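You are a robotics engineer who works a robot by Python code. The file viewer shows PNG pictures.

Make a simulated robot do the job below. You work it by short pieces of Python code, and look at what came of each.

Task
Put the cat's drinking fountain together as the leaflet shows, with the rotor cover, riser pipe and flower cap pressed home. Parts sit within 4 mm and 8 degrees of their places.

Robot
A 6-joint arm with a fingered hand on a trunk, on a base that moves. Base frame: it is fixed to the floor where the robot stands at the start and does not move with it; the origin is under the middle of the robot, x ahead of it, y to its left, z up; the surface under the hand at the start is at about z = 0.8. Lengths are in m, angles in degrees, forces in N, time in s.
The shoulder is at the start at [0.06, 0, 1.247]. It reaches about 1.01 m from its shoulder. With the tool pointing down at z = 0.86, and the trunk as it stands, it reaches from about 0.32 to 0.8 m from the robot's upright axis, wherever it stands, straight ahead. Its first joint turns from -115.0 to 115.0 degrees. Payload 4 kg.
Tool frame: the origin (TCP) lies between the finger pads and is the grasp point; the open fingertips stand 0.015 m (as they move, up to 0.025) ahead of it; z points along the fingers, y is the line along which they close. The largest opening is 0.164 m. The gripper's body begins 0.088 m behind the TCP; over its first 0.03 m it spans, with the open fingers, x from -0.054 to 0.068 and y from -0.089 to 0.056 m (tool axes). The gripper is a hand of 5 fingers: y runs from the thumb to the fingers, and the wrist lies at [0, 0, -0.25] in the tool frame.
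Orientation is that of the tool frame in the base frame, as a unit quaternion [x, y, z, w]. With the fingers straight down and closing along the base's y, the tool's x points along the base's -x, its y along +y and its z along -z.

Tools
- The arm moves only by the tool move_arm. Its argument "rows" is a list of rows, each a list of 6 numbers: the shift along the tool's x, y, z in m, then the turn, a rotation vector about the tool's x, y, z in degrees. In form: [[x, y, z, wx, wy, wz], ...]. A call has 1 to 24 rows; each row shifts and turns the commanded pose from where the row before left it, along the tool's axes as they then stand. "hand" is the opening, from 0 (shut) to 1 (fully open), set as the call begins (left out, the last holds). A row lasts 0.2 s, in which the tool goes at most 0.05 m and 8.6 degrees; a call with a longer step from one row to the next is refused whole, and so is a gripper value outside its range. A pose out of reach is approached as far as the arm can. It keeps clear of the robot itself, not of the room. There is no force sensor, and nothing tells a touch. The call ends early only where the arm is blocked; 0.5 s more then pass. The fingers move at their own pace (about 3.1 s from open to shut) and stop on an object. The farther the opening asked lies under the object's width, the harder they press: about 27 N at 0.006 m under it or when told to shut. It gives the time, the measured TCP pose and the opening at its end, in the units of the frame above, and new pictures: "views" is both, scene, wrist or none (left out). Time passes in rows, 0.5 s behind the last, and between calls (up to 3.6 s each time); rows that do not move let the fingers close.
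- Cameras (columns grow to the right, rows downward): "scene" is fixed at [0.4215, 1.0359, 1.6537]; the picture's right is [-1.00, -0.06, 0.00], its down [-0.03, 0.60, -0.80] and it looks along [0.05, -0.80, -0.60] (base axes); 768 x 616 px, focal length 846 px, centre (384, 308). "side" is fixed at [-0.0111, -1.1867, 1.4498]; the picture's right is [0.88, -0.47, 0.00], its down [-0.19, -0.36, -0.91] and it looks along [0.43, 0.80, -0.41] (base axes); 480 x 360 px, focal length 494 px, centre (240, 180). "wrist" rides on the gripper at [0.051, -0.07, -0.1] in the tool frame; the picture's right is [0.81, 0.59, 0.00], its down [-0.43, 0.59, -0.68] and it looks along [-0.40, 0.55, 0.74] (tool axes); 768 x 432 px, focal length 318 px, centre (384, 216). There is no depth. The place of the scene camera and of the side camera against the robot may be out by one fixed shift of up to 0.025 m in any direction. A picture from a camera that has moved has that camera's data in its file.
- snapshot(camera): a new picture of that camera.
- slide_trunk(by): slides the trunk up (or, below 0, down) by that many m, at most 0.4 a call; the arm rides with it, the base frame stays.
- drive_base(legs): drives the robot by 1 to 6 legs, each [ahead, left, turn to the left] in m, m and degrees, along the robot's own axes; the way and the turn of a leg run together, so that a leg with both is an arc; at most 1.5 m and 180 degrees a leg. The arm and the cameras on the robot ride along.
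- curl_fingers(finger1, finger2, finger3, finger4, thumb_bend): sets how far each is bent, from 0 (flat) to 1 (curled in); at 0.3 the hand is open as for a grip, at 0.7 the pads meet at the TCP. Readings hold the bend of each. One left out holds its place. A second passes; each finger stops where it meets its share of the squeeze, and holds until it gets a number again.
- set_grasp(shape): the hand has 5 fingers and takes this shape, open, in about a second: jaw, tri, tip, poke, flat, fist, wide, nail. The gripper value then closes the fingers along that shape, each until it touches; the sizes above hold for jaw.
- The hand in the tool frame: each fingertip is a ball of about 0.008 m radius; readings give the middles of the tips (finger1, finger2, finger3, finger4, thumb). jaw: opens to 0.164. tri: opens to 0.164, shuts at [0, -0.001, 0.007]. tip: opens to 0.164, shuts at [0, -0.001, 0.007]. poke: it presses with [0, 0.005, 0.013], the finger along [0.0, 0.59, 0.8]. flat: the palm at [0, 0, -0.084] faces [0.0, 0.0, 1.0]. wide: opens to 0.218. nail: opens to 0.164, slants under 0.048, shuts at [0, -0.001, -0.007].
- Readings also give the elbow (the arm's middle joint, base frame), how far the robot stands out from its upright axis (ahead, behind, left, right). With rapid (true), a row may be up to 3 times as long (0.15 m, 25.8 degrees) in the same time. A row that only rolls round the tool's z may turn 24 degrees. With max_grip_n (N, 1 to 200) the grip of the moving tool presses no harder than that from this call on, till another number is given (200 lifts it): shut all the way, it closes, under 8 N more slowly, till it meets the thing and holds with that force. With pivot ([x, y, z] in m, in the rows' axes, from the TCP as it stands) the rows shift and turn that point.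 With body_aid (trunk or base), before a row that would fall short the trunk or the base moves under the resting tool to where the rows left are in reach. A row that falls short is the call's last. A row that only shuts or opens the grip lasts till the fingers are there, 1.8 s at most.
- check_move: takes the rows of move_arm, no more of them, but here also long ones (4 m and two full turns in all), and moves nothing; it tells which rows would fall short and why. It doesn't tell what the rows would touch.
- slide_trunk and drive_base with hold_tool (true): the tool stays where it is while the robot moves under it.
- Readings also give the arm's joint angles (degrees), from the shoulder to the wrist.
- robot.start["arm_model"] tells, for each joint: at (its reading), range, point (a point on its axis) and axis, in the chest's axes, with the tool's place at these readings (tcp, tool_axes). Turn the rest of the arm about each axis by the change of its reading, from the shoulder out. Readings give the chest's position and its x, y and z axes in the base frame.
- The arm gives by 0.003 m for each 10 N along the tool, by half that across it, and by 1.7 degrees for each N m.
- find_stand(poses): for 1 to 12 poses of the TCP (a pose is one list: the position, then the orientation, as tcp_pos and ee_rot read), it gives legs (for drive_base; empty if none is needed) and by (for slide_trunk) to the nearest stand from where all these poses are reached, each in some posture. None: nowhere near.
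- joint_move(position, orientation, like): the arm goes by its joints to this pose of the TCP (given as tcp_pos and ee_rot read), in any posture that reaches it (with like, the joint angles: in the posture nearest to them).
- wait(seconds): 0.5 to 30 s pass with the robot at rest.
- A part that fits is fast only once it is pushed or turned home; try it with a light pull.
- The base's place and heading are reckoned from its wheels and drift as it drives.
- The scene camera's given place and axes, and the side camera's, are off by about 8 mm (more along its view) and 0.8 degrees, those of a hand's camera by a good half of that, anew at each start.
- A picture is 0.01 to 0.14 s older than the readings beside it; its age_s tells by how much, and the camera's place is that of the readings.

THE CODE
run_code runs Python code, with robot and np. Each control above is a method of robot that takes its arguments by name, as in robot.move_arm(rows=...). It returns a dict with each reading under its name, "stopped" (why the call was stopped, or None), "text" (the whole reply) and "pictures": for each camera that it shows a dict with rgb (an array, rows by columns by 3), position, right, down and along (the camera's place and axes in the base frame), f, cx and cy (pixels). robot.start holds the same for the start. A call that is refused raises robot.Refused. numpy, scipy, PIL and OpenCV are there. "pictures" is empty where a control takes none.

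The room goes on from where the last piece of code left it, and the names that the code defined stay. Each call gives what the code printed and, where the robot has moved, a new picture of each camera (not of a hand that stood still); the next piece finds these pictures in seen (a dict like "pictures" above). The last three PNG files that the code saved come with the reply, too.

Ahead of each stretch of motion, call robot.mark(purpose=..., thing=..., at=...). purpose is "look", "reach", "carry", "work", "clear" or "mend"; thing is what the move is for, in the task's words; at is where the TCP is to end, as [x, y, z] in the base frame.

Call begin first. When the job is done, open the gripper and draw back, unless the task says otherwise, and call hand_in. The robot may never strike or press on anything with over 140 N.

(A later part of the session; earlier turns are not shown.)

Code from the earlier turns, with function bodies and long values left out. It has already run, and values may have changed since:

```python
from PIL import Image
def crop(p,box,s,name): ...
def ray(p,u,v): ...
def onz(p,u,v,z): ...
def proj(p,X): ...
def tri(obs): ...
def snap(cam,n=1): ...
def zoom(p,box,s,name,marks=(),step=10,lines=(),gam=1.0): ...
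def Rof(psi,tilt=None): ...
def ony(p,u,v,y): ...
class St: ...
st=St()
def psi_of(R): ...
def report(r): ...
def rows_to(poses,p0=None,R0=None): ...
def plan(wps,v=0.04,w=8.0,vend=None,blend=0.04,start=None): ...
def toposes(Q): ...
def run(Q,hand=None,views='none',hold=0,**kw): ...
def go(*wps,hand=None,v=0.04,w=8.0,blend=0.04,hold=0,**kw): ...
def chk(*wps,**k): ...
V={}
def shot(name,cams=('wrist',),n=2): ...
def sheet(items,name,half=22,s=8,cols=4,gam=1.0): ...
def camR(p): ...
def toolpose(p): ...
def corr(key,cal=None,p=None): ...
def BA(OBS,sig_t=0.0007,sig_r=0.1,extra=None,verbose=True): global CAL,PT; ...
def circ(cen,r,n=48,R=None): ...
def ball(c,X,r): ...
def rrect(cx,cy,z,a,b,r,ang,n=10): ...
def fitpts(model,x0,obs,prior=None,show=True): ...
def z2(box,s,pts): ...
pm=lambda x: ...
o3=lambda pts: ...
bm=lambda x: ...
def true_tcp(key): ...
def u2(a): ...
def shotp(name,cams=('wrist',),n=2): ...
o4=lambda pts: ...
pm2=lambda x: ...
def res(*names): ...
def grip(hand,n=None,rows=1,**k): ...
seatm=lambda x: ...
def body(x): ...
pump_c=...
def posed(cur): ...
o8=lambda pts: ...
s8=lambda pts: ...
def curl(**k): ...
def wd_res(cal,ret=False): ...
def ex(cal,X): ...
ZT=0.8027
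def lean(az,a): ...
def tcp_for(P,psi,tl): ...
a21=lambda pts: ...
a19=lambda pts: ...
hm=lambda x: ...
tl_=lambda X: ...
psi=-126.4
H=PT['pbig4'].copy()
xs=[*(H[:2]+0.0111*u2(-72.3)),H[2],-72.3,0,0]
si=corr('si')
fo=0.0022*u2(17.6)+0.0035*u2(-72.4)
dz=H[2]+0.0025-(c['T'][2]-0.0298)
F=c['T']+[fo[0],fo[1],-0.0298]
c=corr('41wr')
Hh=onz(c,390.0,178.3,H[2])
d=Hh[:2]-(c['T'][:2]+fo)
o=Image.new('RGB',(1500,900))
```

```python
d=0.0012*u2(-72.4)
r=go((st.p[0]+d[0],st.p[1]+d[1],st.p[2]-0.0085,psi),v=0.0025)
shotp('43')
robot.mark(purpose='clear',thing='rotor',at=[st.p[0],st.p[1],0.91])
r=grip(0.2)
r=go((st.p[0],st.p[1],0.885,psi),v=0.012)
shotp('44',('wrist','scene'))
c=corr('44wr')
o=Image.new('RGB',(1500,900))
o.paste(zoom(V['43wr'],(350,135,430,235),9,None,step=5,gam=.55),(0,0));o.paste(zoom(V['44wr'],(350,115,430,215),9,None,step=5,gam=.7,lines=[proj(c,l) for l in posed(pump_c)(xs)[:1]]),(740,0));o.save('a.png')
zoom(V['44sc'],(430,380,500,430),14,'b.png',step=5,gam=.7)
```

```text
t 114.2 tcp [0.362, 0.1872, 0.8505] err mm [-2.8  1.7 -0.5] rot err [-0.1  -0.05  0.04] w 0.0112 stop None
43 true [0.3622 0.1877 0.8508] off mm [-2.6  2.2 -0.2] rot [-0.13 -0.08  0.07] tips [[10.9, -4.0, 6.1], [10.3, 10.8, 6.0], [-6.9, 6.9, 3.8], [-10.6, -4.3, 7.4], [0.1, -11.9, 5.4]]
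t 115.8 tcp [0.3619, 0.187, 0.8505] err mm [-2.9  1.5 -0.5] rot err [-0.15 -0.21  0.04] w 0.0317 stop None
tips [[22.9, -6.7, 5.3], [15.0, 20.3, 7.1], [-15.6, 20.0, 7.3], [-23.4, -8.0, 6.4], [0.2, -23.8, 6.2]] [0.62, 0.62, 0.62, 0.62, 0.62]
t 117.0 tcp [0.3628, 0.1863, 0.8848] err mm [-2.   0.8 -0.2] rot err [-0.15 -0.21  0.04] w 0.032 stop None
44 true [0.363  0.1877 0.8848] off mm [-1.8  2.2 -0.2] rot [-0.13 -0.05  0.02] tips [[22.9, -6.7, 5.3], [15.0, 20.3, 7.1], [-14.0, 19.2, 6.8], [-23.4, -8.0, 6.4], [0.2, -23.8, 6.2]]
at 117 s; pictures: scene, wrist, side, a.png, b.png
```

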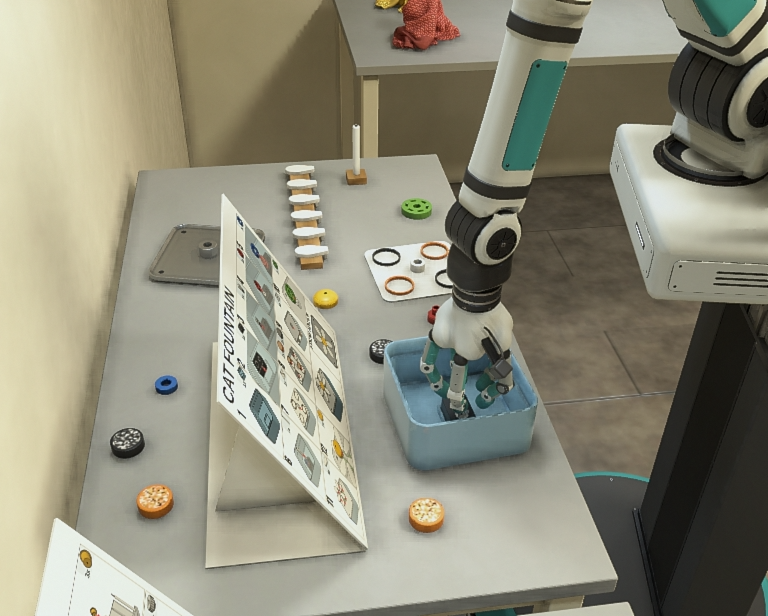

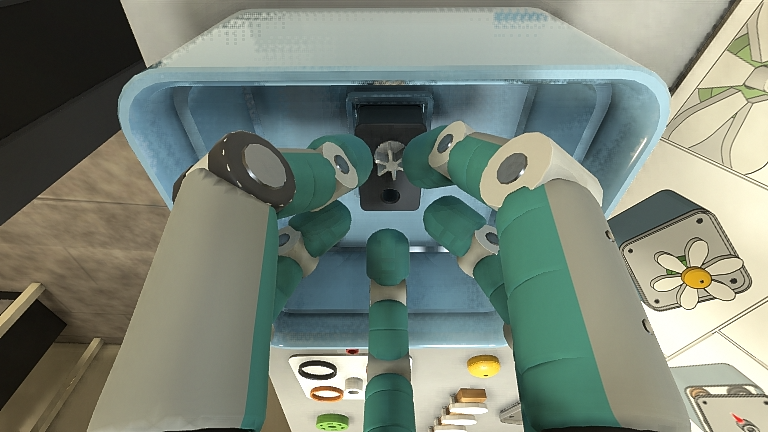

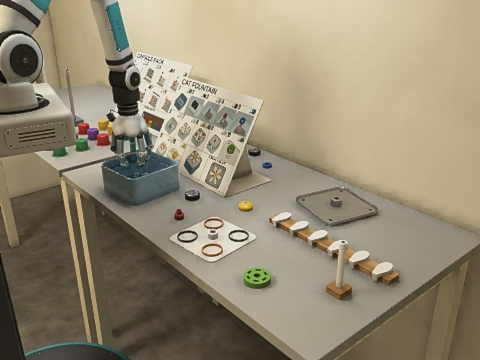

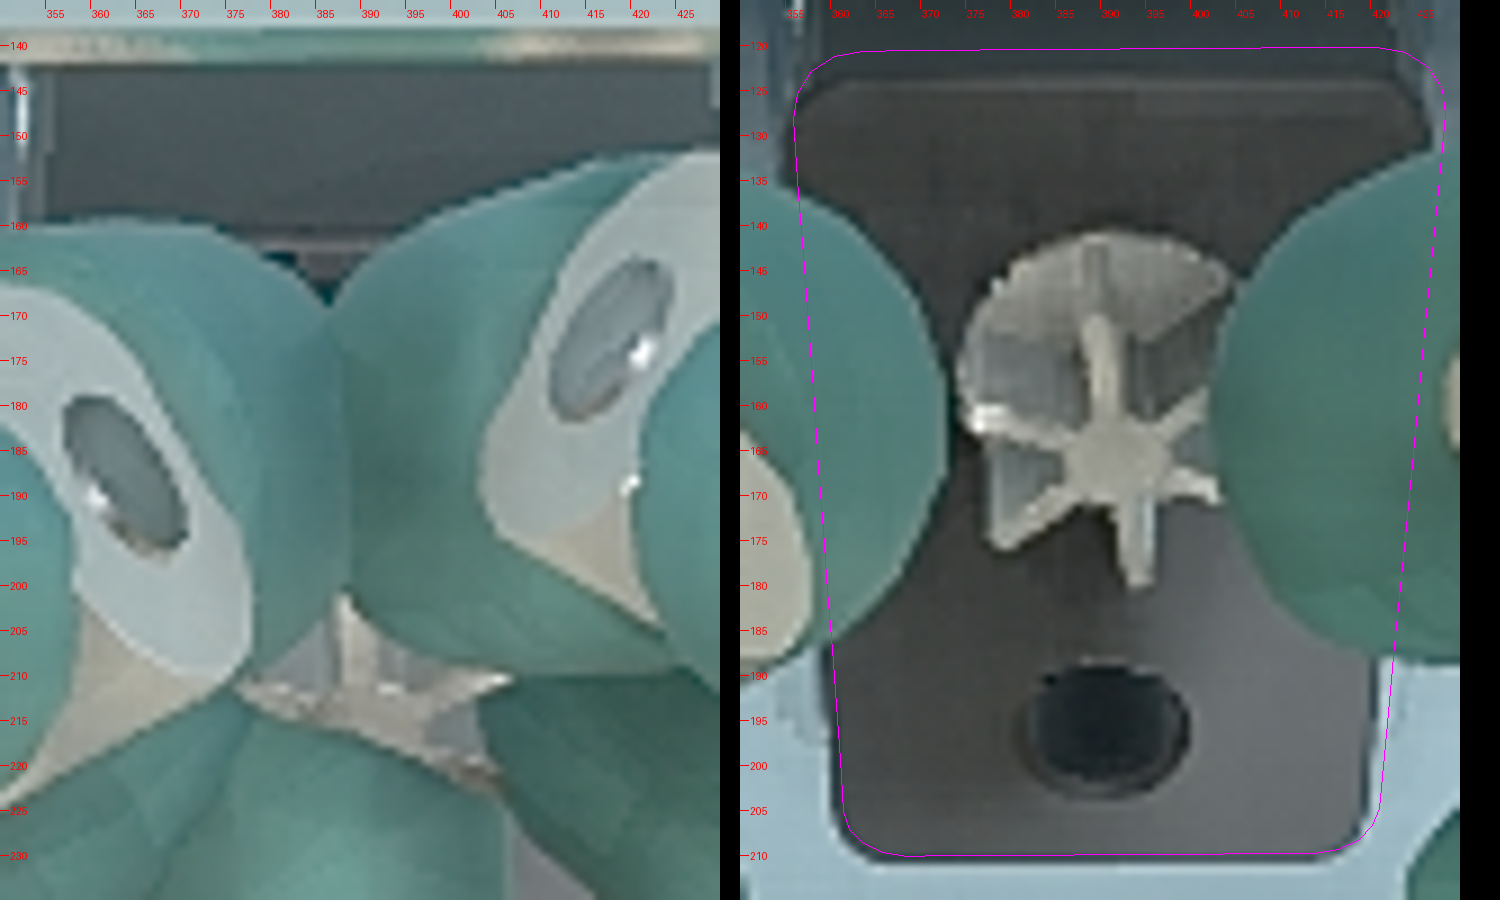

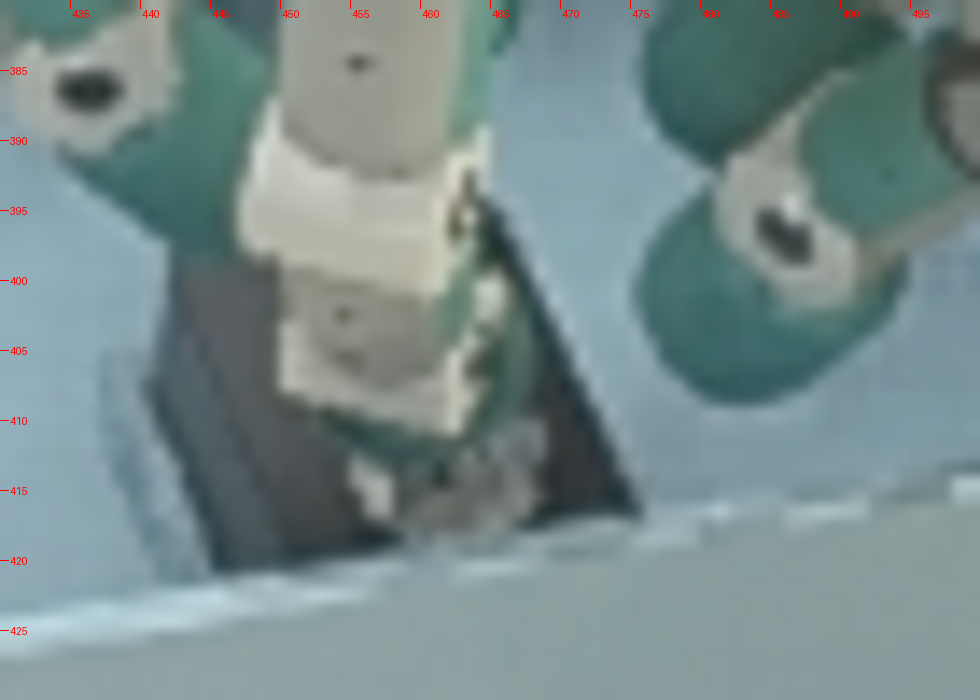

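```python
g=PT['red'].copy();OFF=np.array([-0.0012,0.0014,0.0004])
robot.mark(purpose='reach',thing='rotor cover',at=[g[0],g[1],0.819])
t=g-OFF
r=go((st.p[0],st.p[1],0.928,psi),(t[0],t[1]+0.02,0.928,psi),(t[0],t[1],0.862,psi),hand=0.33,v=0.04,blend=0.025)
shotp('45',('wrist','scene','side'))
c=corr('45wr')
zoom(V['45wr'],(340,105,435,205),10,'a.png',step=5,gam=.7,marks=[proj(c,g),proj(c,[g[0],g[1],ZT])])
zoom(V['45sc'],(430,380,500,430),14,'b.png',step=5,gam=.7)
```

```text
t 119.5 tcp [0.4039, -0.0677, 0.8656] err mm [-2.   0.5  3.6] rot err [-0.1  -0.05  0.04] w 0.0528 stop None
45 true [ 0.4046 -0.0679  0.8644] off mm [-1.3  0.3  2.4] rot [-0.15 -0.    0.1 ] tips [[32.8, -11.3, 6.0], [20.1, 28.0, 7.3], [-20.2, 27.9, 6.2], [-32.6, -11.7, 7.4], [-0.2, -34.4, 7.2]]
at 119 s; pictures: scene, wrist, side, a.png, b.png
```

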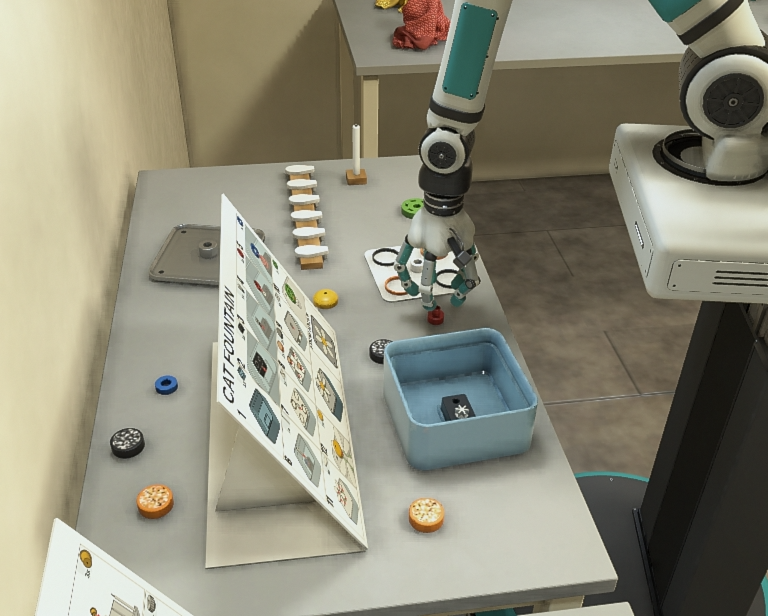

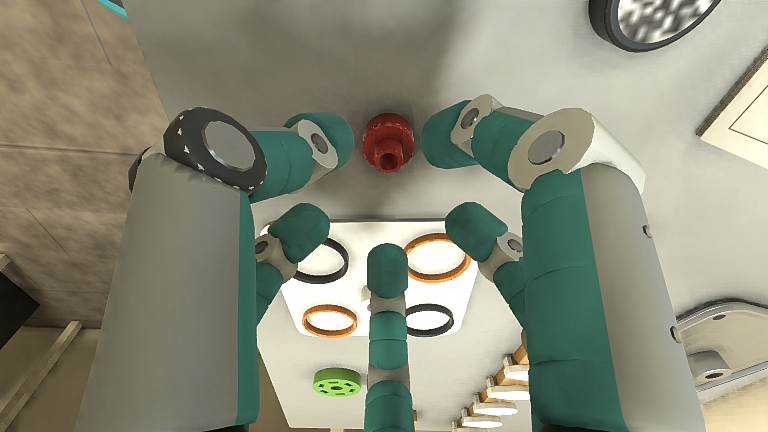

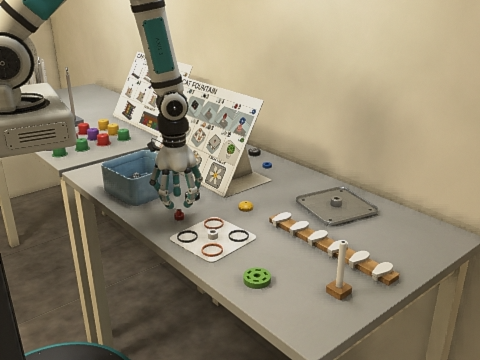

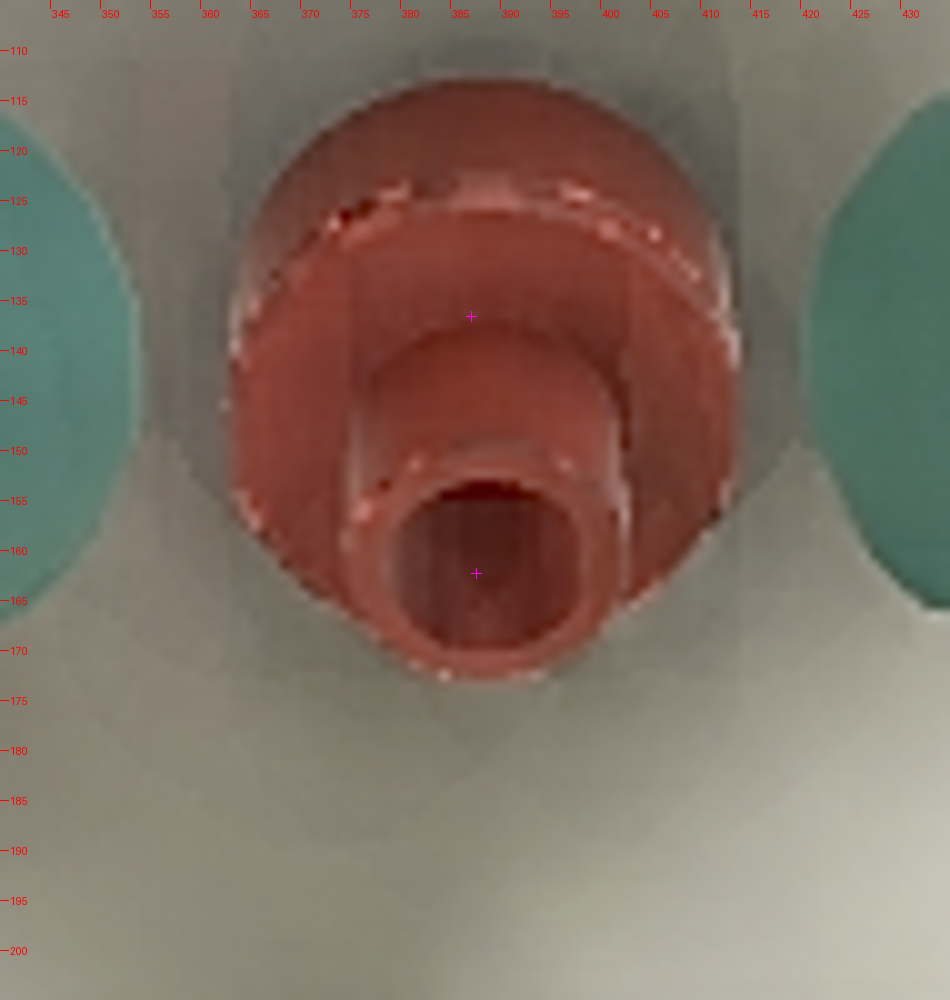

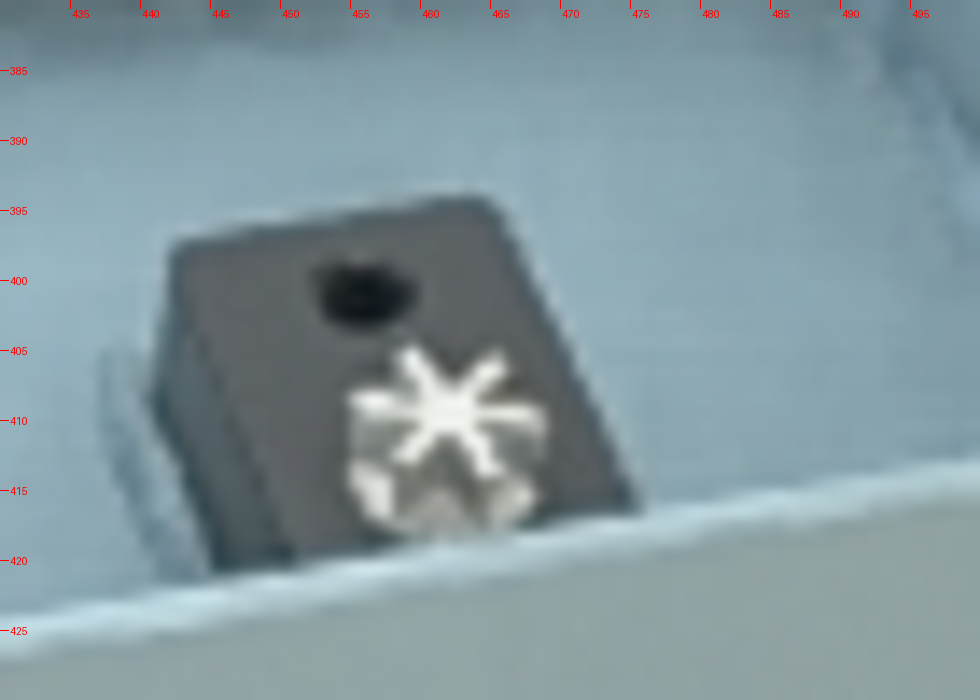

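```python
def cylfit(key,zs,obs,x0,free=None):
    pass
c=corr('45wr');o45=lambda pts:z2((340,105),10,pts)
cm=lambda x:[circ([x[0],x[1],ZT],x[2]),circ([x[0],x[1],ZT+x[3]],x[2]),circ([x[0],x[1],ZT+x[4]],x[5])]
xc=fitpts(cm,[0.4047,-0.0668,0.0128,0.013,0.025,0.0065],[('45wr',0,o45([(485,78),(400,92),(570,92),(310,150),(660,152)])),('45wr',1,o45([(228,420),(742,420),(260,530),(715,525),(485,180),(320,600),(650,595)])),('45wr',2,o45([(343,560),(630,560),(487,682),(400,655),(575,657),(487,442)]))])
d=np.r_[xc[:2],0]-c['T'];print(d,c['T']-st.p)
r=go((st.p[0]+d[0],st.p[1]+d[1],0.835,psi),(st.p[0]+d[0],st.p[1]+d[1],ZT+0.0095+0.0062-0.0008,psi),v=0.012,hand=0.26,blend=0.003)
shotp('46')
c=corr('46wr')
zoom(V['46wr'],(330,140,445,255),8,'a.png',step=5,gam=.7,lines=[proj(c,l) for l in cm([*c['T'][:2],*xc[2:]])])
```

```text
fit [ 0.4052 -0.0666  0.0135  0.0116  0.0244  0.007 ] rms 0.3 n 18
[ 0.0007  0.0013 -0.8644] [-0.0013  0.0003  0.0024]
t 120.9 tcp [0.4051, -0.0663, 0.818] err mm [-1.5  0.6  0.4] rot err [-0.1  -0.05  0.04] w 0.0427 stop None
46 true [ 0.4041 -0.0669  0.8187] off mm [-2.5  0.   1.1] rot [-0.19 -0.04  0.09] tips [[28.2, -9.0, 6.3], [17.1, 24.2, 6.9], [-16.6, 23.5, 7.0], [-28.2, -9.1, 7.3], [-0.7, -29.2, 6.9]]
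at 121 s; pictures: scene, wrist, side, a.png
```

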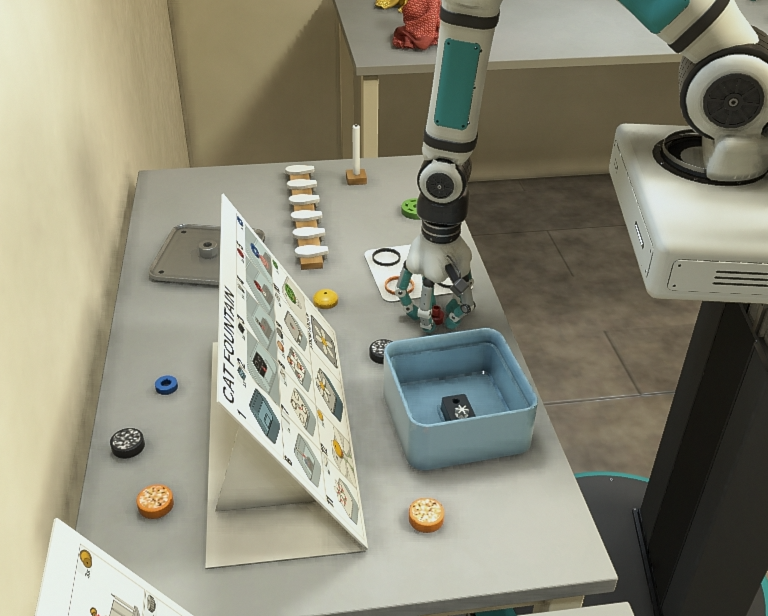

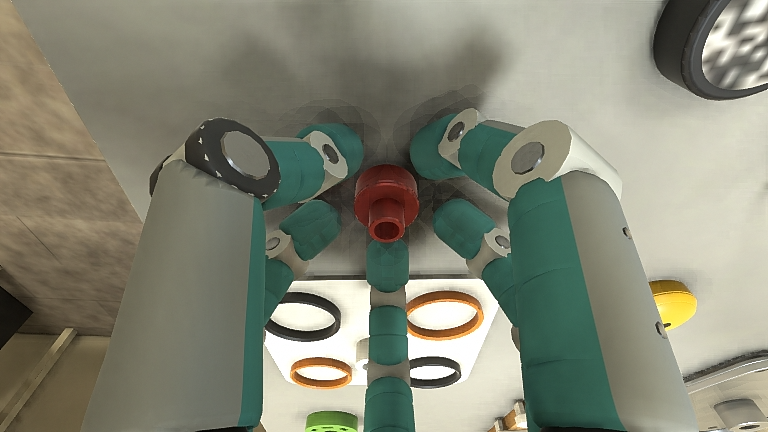

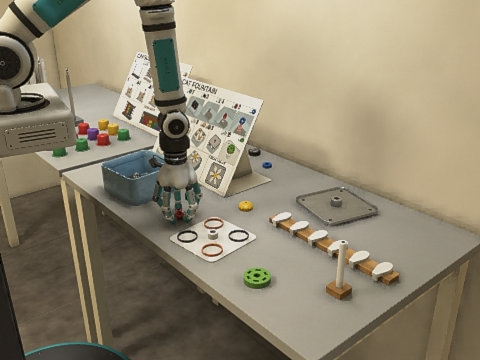

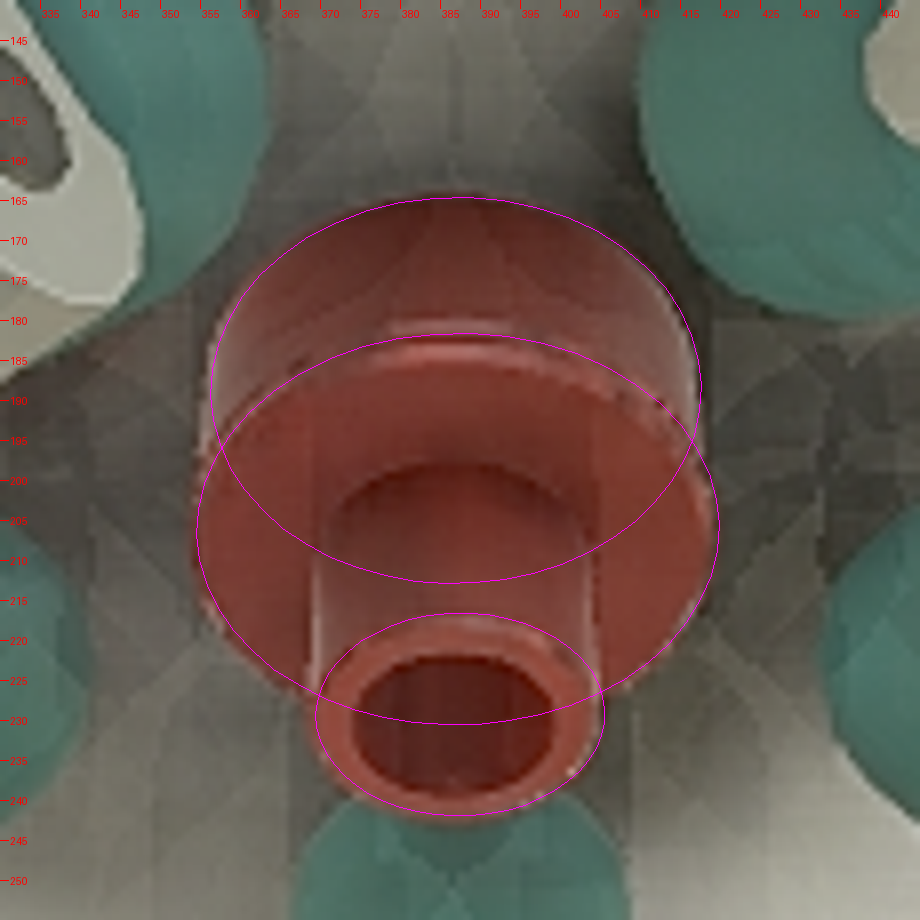

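```python
robot.mark(purpose='reach',thing='rotor cover',at=[0.4066,-0.0669,0.8176])
r=grip(0.0,10)
shot('47',('wrist','scene'))
zoom(V['47wr'],(300,130,480,290),5,'a.png')
```

```text
t 122.2 tcp [0.4048, -0.0659, 0.818] err mm [-1.8  1.   0.4] rot err [-0.1  -0.05  0.04] w 0.0217 stop None
tips [[17.8, -6.4, 6.5], [11.5, 14.8, 7.7], [-11.8, 16.8, 5.8], [-18.3, -5.3, 6.8], [-0.3, -18.8, 7.8]] [0.65, 0.65, 0.64, 0.65, 0.65]
at 122 s; pictures: scene, wrist, side, a.png
```

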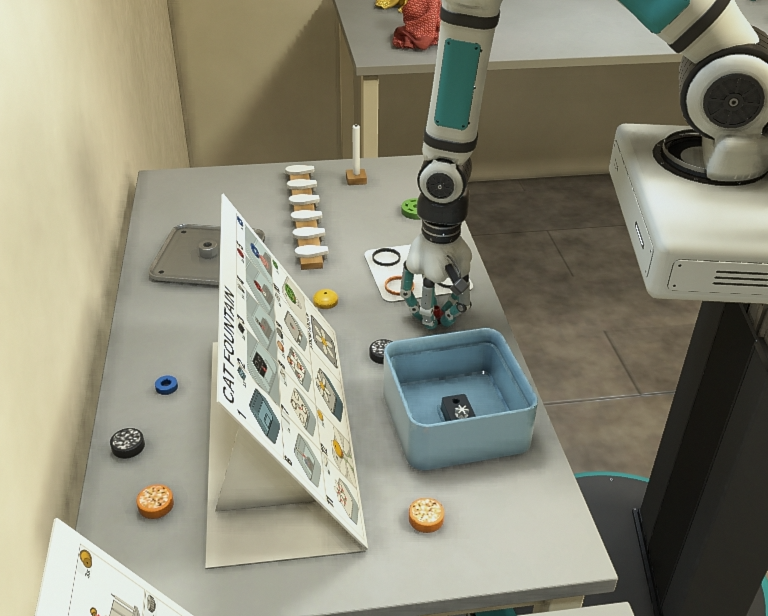

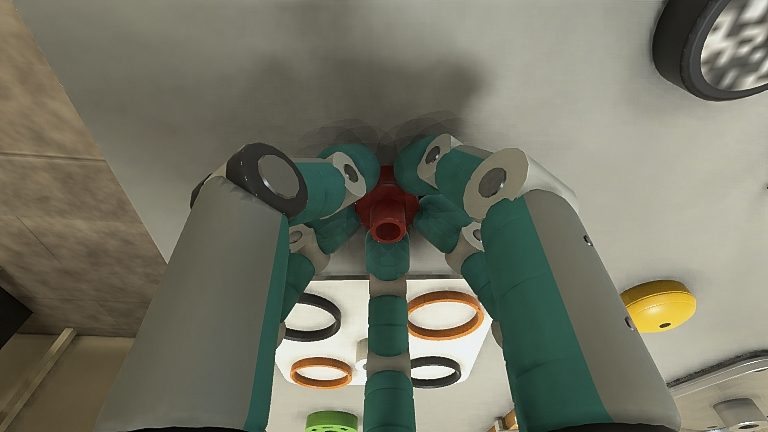

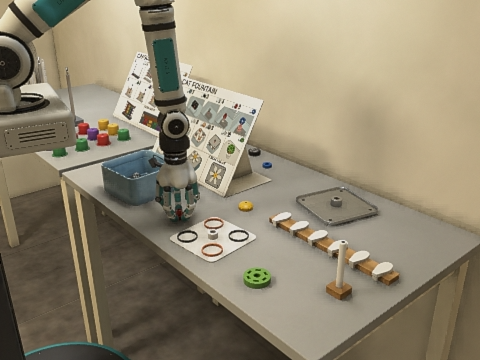

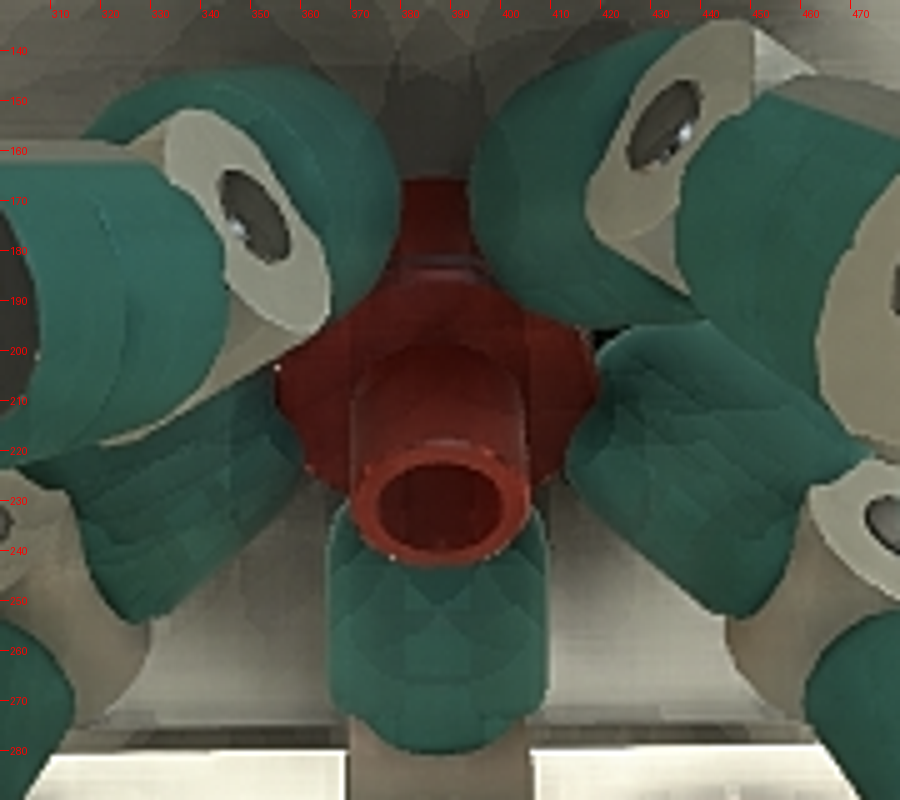

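```python
robot.mark(purpose='carry',thing='rotor cover',at=[0.3676,0.184,0.852])
go((0.4066,-0.0669,0.85,psi),v=0.02)
shot('48',('wrist','side'))
zoom(V['48wr'],(300,130,480,290),5,'a.png')
for l in st.log[-40:]: print(l[0],np.round(l[1],4),round(l[2],1),np.round((l[3]-l[1])*1000,1))
```

```text
t 123.4 tcp [0.4047, -0.0669, 0.85] err mm [-1.9  0.   0. ] rot err [-0.1  -0.05  0.04] w 0.0222 stop None
49.7 [ 0.473  -0.3617  0.91  ] 9.0 [-1.2  3.  -0.5]
54.0 [ 0.4735 -0.3592  0.8537] -132.8 [-1.1  0.7  1. ]
56.3 [ 0.4808 -0.3457  0.8241] -132.8 [-0.3  0.1  0.5]
57.6 [ 0.4822 -0.3394  0.8132] -132.8 [-1.6  1.5  0.8]
58.8 [ 0.4822 -0.3394  0.8132] -132.8 [-1.6  1.7  1.1]
59.7 [ 0.4822 -0.3394  0.8132] -132.8 [-1.6  1.7  1.1]
61.0 [ 0.4822 -0.3394  0.8132] -132.8 [-2.8  1.3  2. ]
62.5 [ 0.4822 -0.3394  0.8332] -132.8 [-0.7  0.6  0.3]
66.7 [ 0.5403 -0.372   0.8459] -132.8 [-0.2  0.7 -1. ]
68.0 [ 0.5403 -0.372   0.8324] -132.8 [-1.4 -0.8  0.6]
69.2 [ 0.5403 -0.372   0.8324] -132.8 [-0.9 -0.4  0.3]
71.3 [ 0.53  -0.385  0.875] -127.0 [-0.9  0.3 -0.2]
72.2 [ 0.53  -0.385  0.875] -127.0 [-1.   0.4 -0.2]
73.5 [ 0.53  -0.385  0.875] -127.0 [-1.   0.4 -0.2]
77.7 [ 0.5225 -0.4052  0.8457] -119.2 [-1.2  0.6  0.9]
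78.7 [ 0.5225 -0.4052  0.8457] -119.2 [-1.1  0.6  0.9]
80.7 [ 0.5319 -0.4006  0.824 ] -113.7 [-1.1  1.8  1.5]
81.8 [ 0.5353 -0.3972  0.8184] -113.7 [-1.3 -0.4  0.7]
83.1 [ 0.5353 -0.3972  0.8184] -113.7 [-0.8  0.5 -0.7]
84.4 [ 0.5353 -0.3972  0.8184] -113.7 [-1.   0.5 -0.4]
85.9 [ 0.5353 -0.3972  0.8424] -113.7 [-1.3  0.2  0.6]
89.9 [ 0.4449 -0.4032  0.8469] -113.7 [-1.   0.2  0.3]
91.8 [ 0.4454 -0.4021  0.8321] -113.7 [-2.4  0.9 -0.5]
92.9 [ 0.4454 -0.4021  0.8321] -113.7 [-2.3  0.8 -0.3]
94.2 [ 0.4454 -0.4021  0.8321] -113.7 [-2.3  0.8 -0.3]
96.8 [ 0.4476 -0.412   0.872 ] -126.4 [-0.4  0.3  1.7]
97.7 [ 0.4476 -0.412   0.872 ] -126.4 [-0.2  0.4  1.4]
101.0 [ 0.4476 -0.411   0.8315] -126.4 [-1.2 -0.   0. ]
102.8 [ 0.4476 -0.411   0.8315] -126.4 [-1.2 -0.   0.3]
104.3 [ 0.4476 -0.411   0.862 ] -126.4 [-1.7  1.2 -0.7]
109.9 [0.3658 0.1866 0.883 ] -126.4 [-2.2  0.7  0.2]
111.2 [0.3647 0.1874 0.866 ] -126.4 [-1.9  1.8 -1. ]
112.7 [0.3645 0.1866 0.8595] -126.4 [-2.2  1.4 -0. ]
114.2 [0.3648 0.1855 0.851 ] -126.4 [-2.8  1.7 -0.5]
115.8 [0.3648 0.1855 0.851 ] -126.4 [-2.9  1.5 -0.5]
117.0 [0.3648 0.1855 0.885 ] -126.4 [-2.   0.8 -0.2]
119.5 [ 0.4059 -0.0682  0.862 ] -126.4 [-2.   0.5  3.6]
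120.9 [ 0.4066 -0.0669  0.8176] -126.4 [-1.5  0.6  0.4]
122.2 [ 0.4066 -0.0669  0.8176] -126.4 [-1.8  1.   0.4]
123.4 [ 0.4066 -0.0669  0.85  ] -126.4 [-1.9  0.   0. ]
at 123 s; pictures: scene, wrist, side, a.png
```

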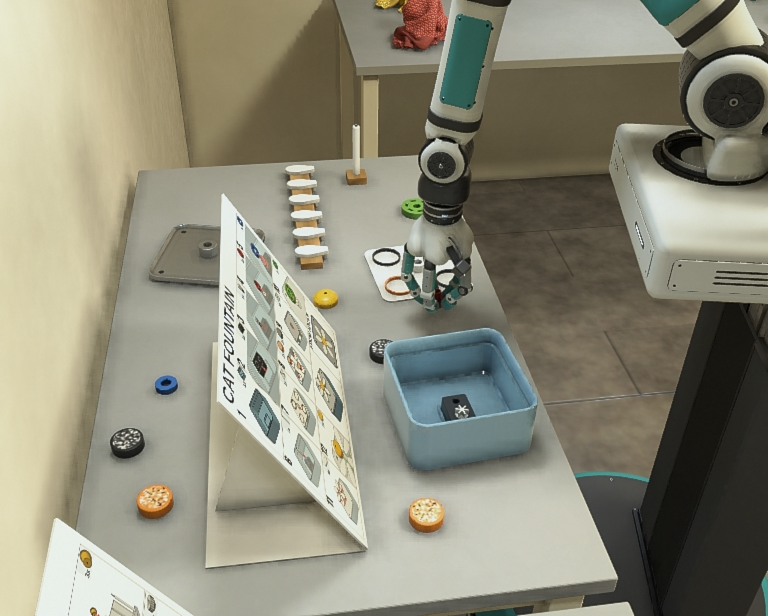

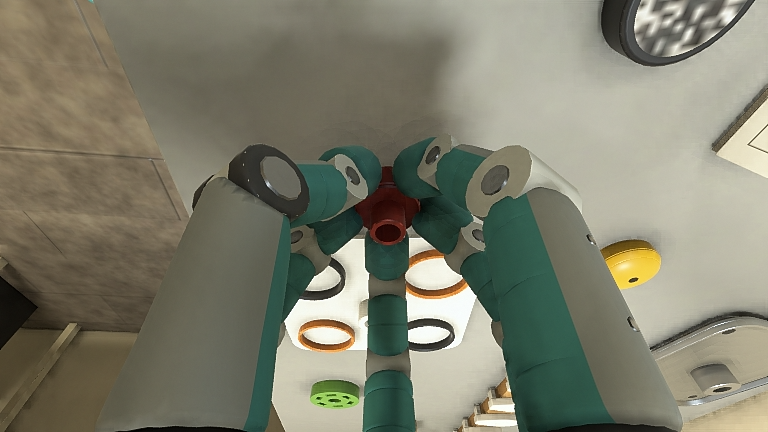

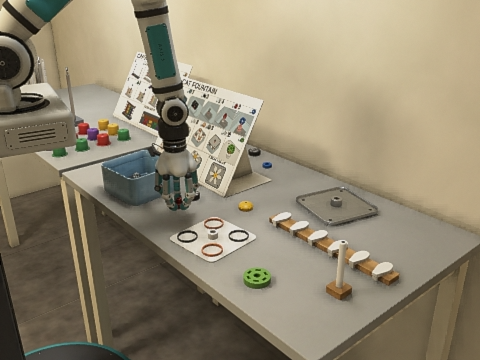

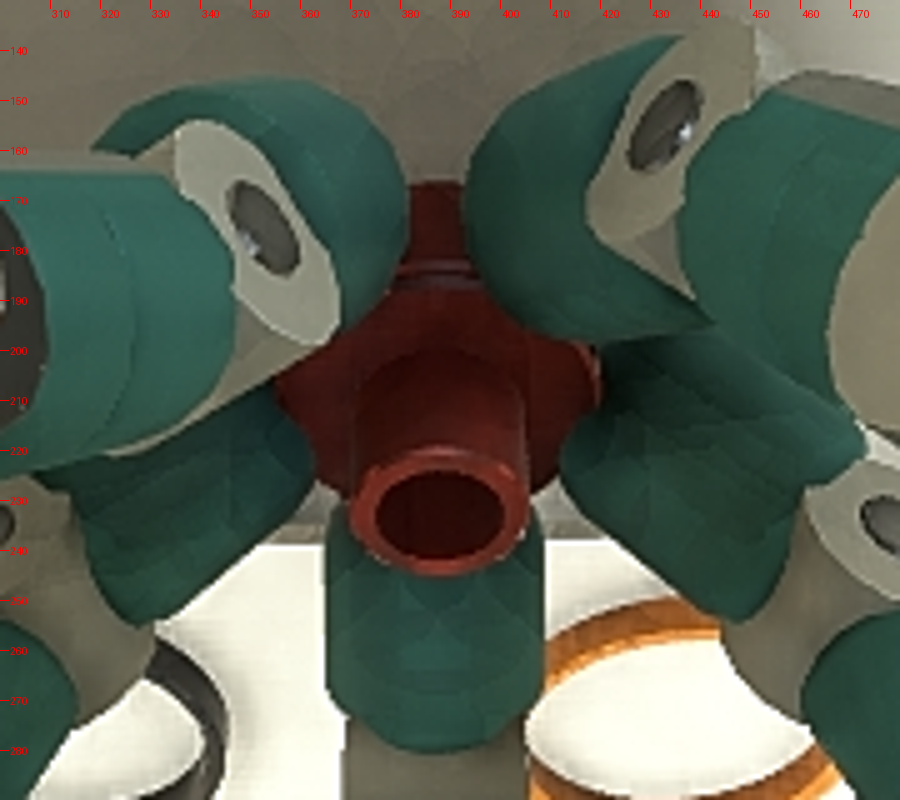

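```python
go((0.40,-0.03,0.93,psi),(0.367,0.175,0.935,psi),(0.3662,0.1852,0.90,psi),v=0.035,blend=0.05)
shotp('49',('wrist','scene'))
c=corr('49wr')
zoom(V['49wr'],(320,90,460,250),6,'a.png',marks=[tuple(proj(c,[0.3664,0.1854,0.8467]))])
zoom(V['49sc'],(410,330,520,440),8,'b.png')
```

```text
t 126.1 tcp [0.3652, 0.185, 0.8991] err mm [-1.  -0.2 -0.9] rot err [-0.26 -0.    0.04] w 0.0221 stop None
49 true [0.3649 0.1858 0.9011] off mm [-1.3  0.6  1.1] rot [-0.21 -0.06  0.07] tips [[16.9, -6.3, 5.8], [11.1, 15.8, 7.5], [-11.0, 16.5, 6.5], [-17.7, -6.3, 6.3], [0.2, -17.8, 5.9]]
at 126 s; pictures: scene, wrist, side, a.png, b.png
```

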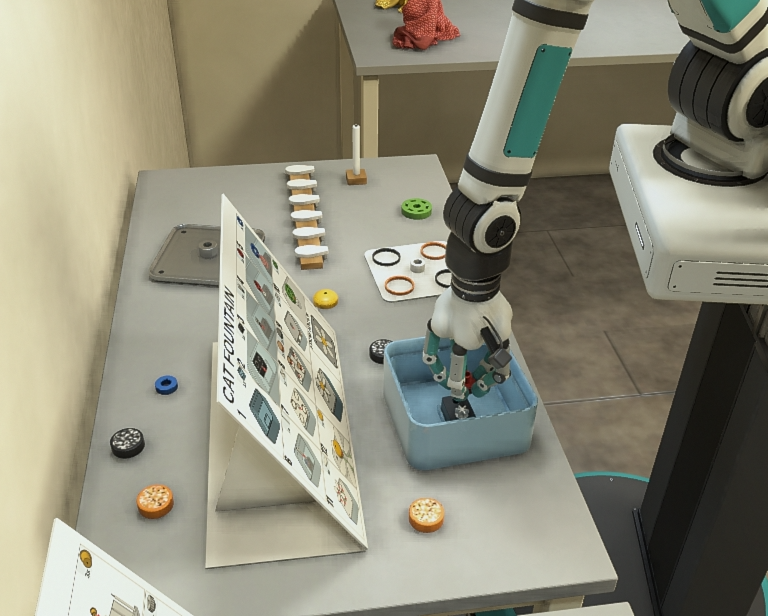

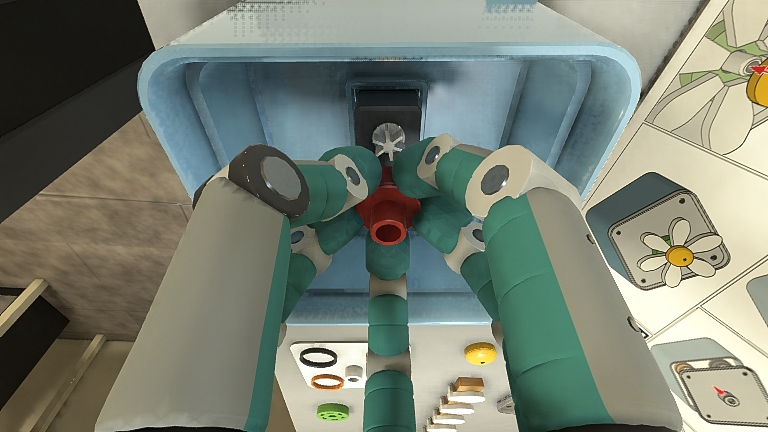

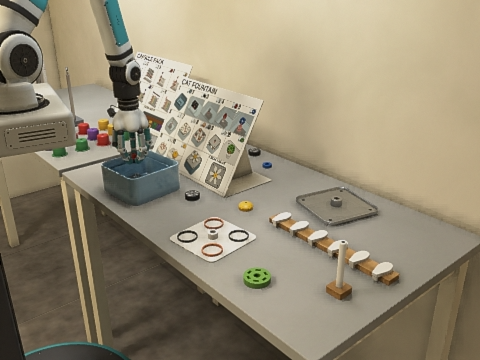

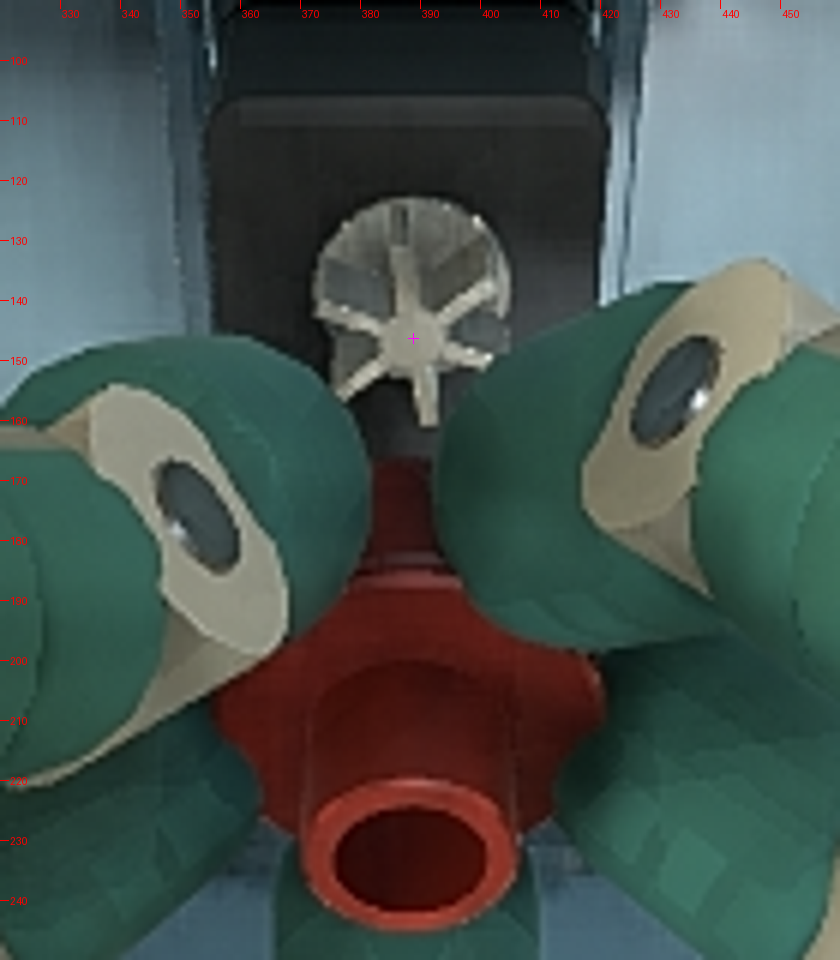

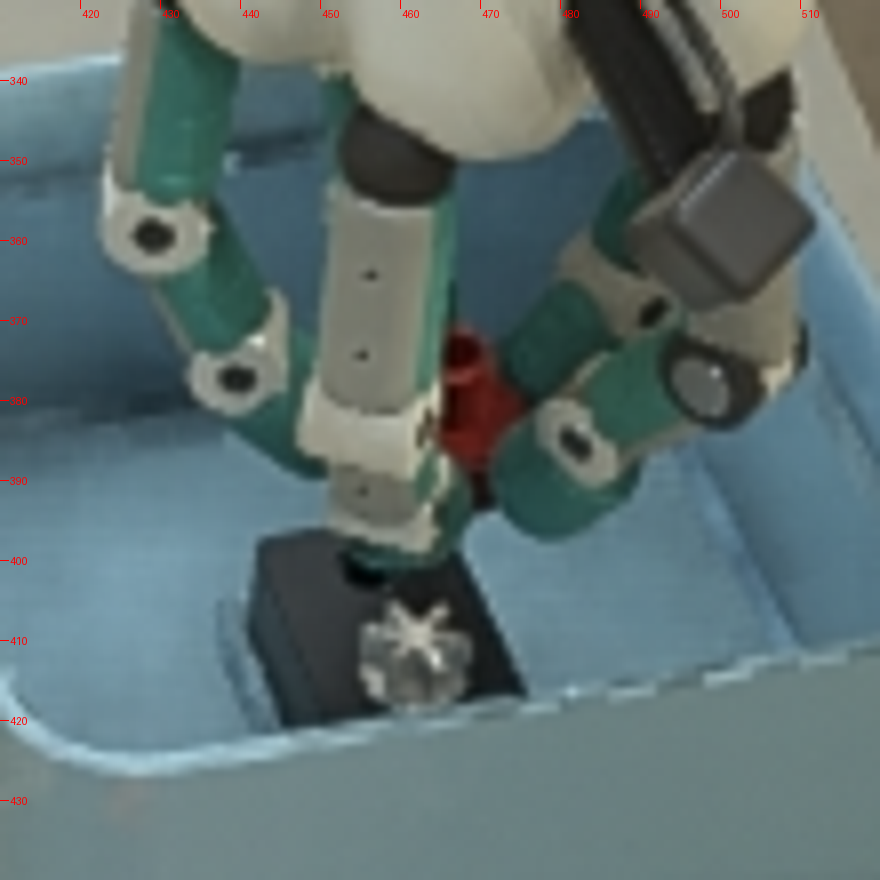

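```python
print(xc)
for k in ['47wr','49wr']:
    c=corr(k); print(k,c['T'])
c=corr('49wr')
for dz in [-0.001,0,0.001]:
    top=onz(c,388.3,232.2,c['T'][2]-0.0153+0.0245+dz); print('stub top',top,top-c['T'])
    b=onz(c,387.5,166.2,c['T'][2]-0.0153+dz); print('bottom near',b, b[:2]-0.0135*u2(107.6))
    b=onz(c,387.5,184.5,c['T'][2]-0.0153+0.012+dz); print('top near',b, b[:2]-0.0135*u2(107.6))
print('imp',onz(c,388.8,146.3,0.8467), 'imp base', onz(c,388.6,138,0.8367))
```

```text
[ 0.4052 -0.0666  0.0135  0.0116  0.0244  0.007 ]
47wr [ 0.4039 -0.0664  0.8187]
49wr [0.3649 0.1858 0.9011]
stub top [0.3656 0.1844 0.9093] [ 0.0007 -0.0013  0.0082]
bottom near [0.3613 0.1978 0.8848] [0.3654 0.1849]
top near [0.3613 0.1974 0.8968] [0.3654 0.1846]
stub top [0.3653 0.1854 0.9103] [ 0.0004 -0.0004  0.0092]
bottom near [0.3611 0.1984 0.8858] [0.3652 0.1856]
top near [0.361  0.1982 0.8978] [0.3651 0.1853]
stub top [0.365  0.1864 0.9113] [0.0001 0.0006 0.0102]
bottom near [0.3609 0.1991 0.8868] [0.3649 0.1862]
top near [0.3608 0.1989 0.8988] [0.3649 0.186 ]
imp [0.3664 0.1855 0.8467] imp base [0.3666 0.1848 0.8367]
at 126 s; pictures: none, as the robot has not moved
```

```python
go((0.3674,0.1851,0.875,psi),(0.3674,0.1851,0.866,psi),v=0.015,blend=0.01)
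go((0.3674,0.1851,0.8505,psi),v=0.005)
shotp('50',('wrist','scene'))
c=corr('50wr')
zoom(V['50wr'],(320,110,460,270),6,'a.png',marks=[tuple(proj(c,[0.3664,0.1854,0.8347+0.0245]))])
zoom(V['50sc'],(410,340,520,450),8,'b.png')
```

```text
t 127.2 tcp [0.3652, 0.1867, 0.8661] err mm [-2.2  1.6  0.1] rot err [-0.1  -0.05  0.04] w 0.0217 stop None
t 128.5 tcp [0.3666, 0.1863, 0.8512] err mm [-0.8  1.2  0.7] rot err [-0.15 -0.21 -0.11] w 0.0217 stop None
50 true [0.3681 0.1863 0.8509] off mm [0.7 1.2 0.4] rot [-0.19 -0.19  0.07] tips [[16.9, -6.3, 5.8], [11.1, 15.8, 7.5], [-11.0, 16.5, 6.5], [-16.8, -4.3, 5.6], [0.2, -17.8, 5.9]]
at 128 s; pictures: scene, wrist, side, a.png, b.png
```

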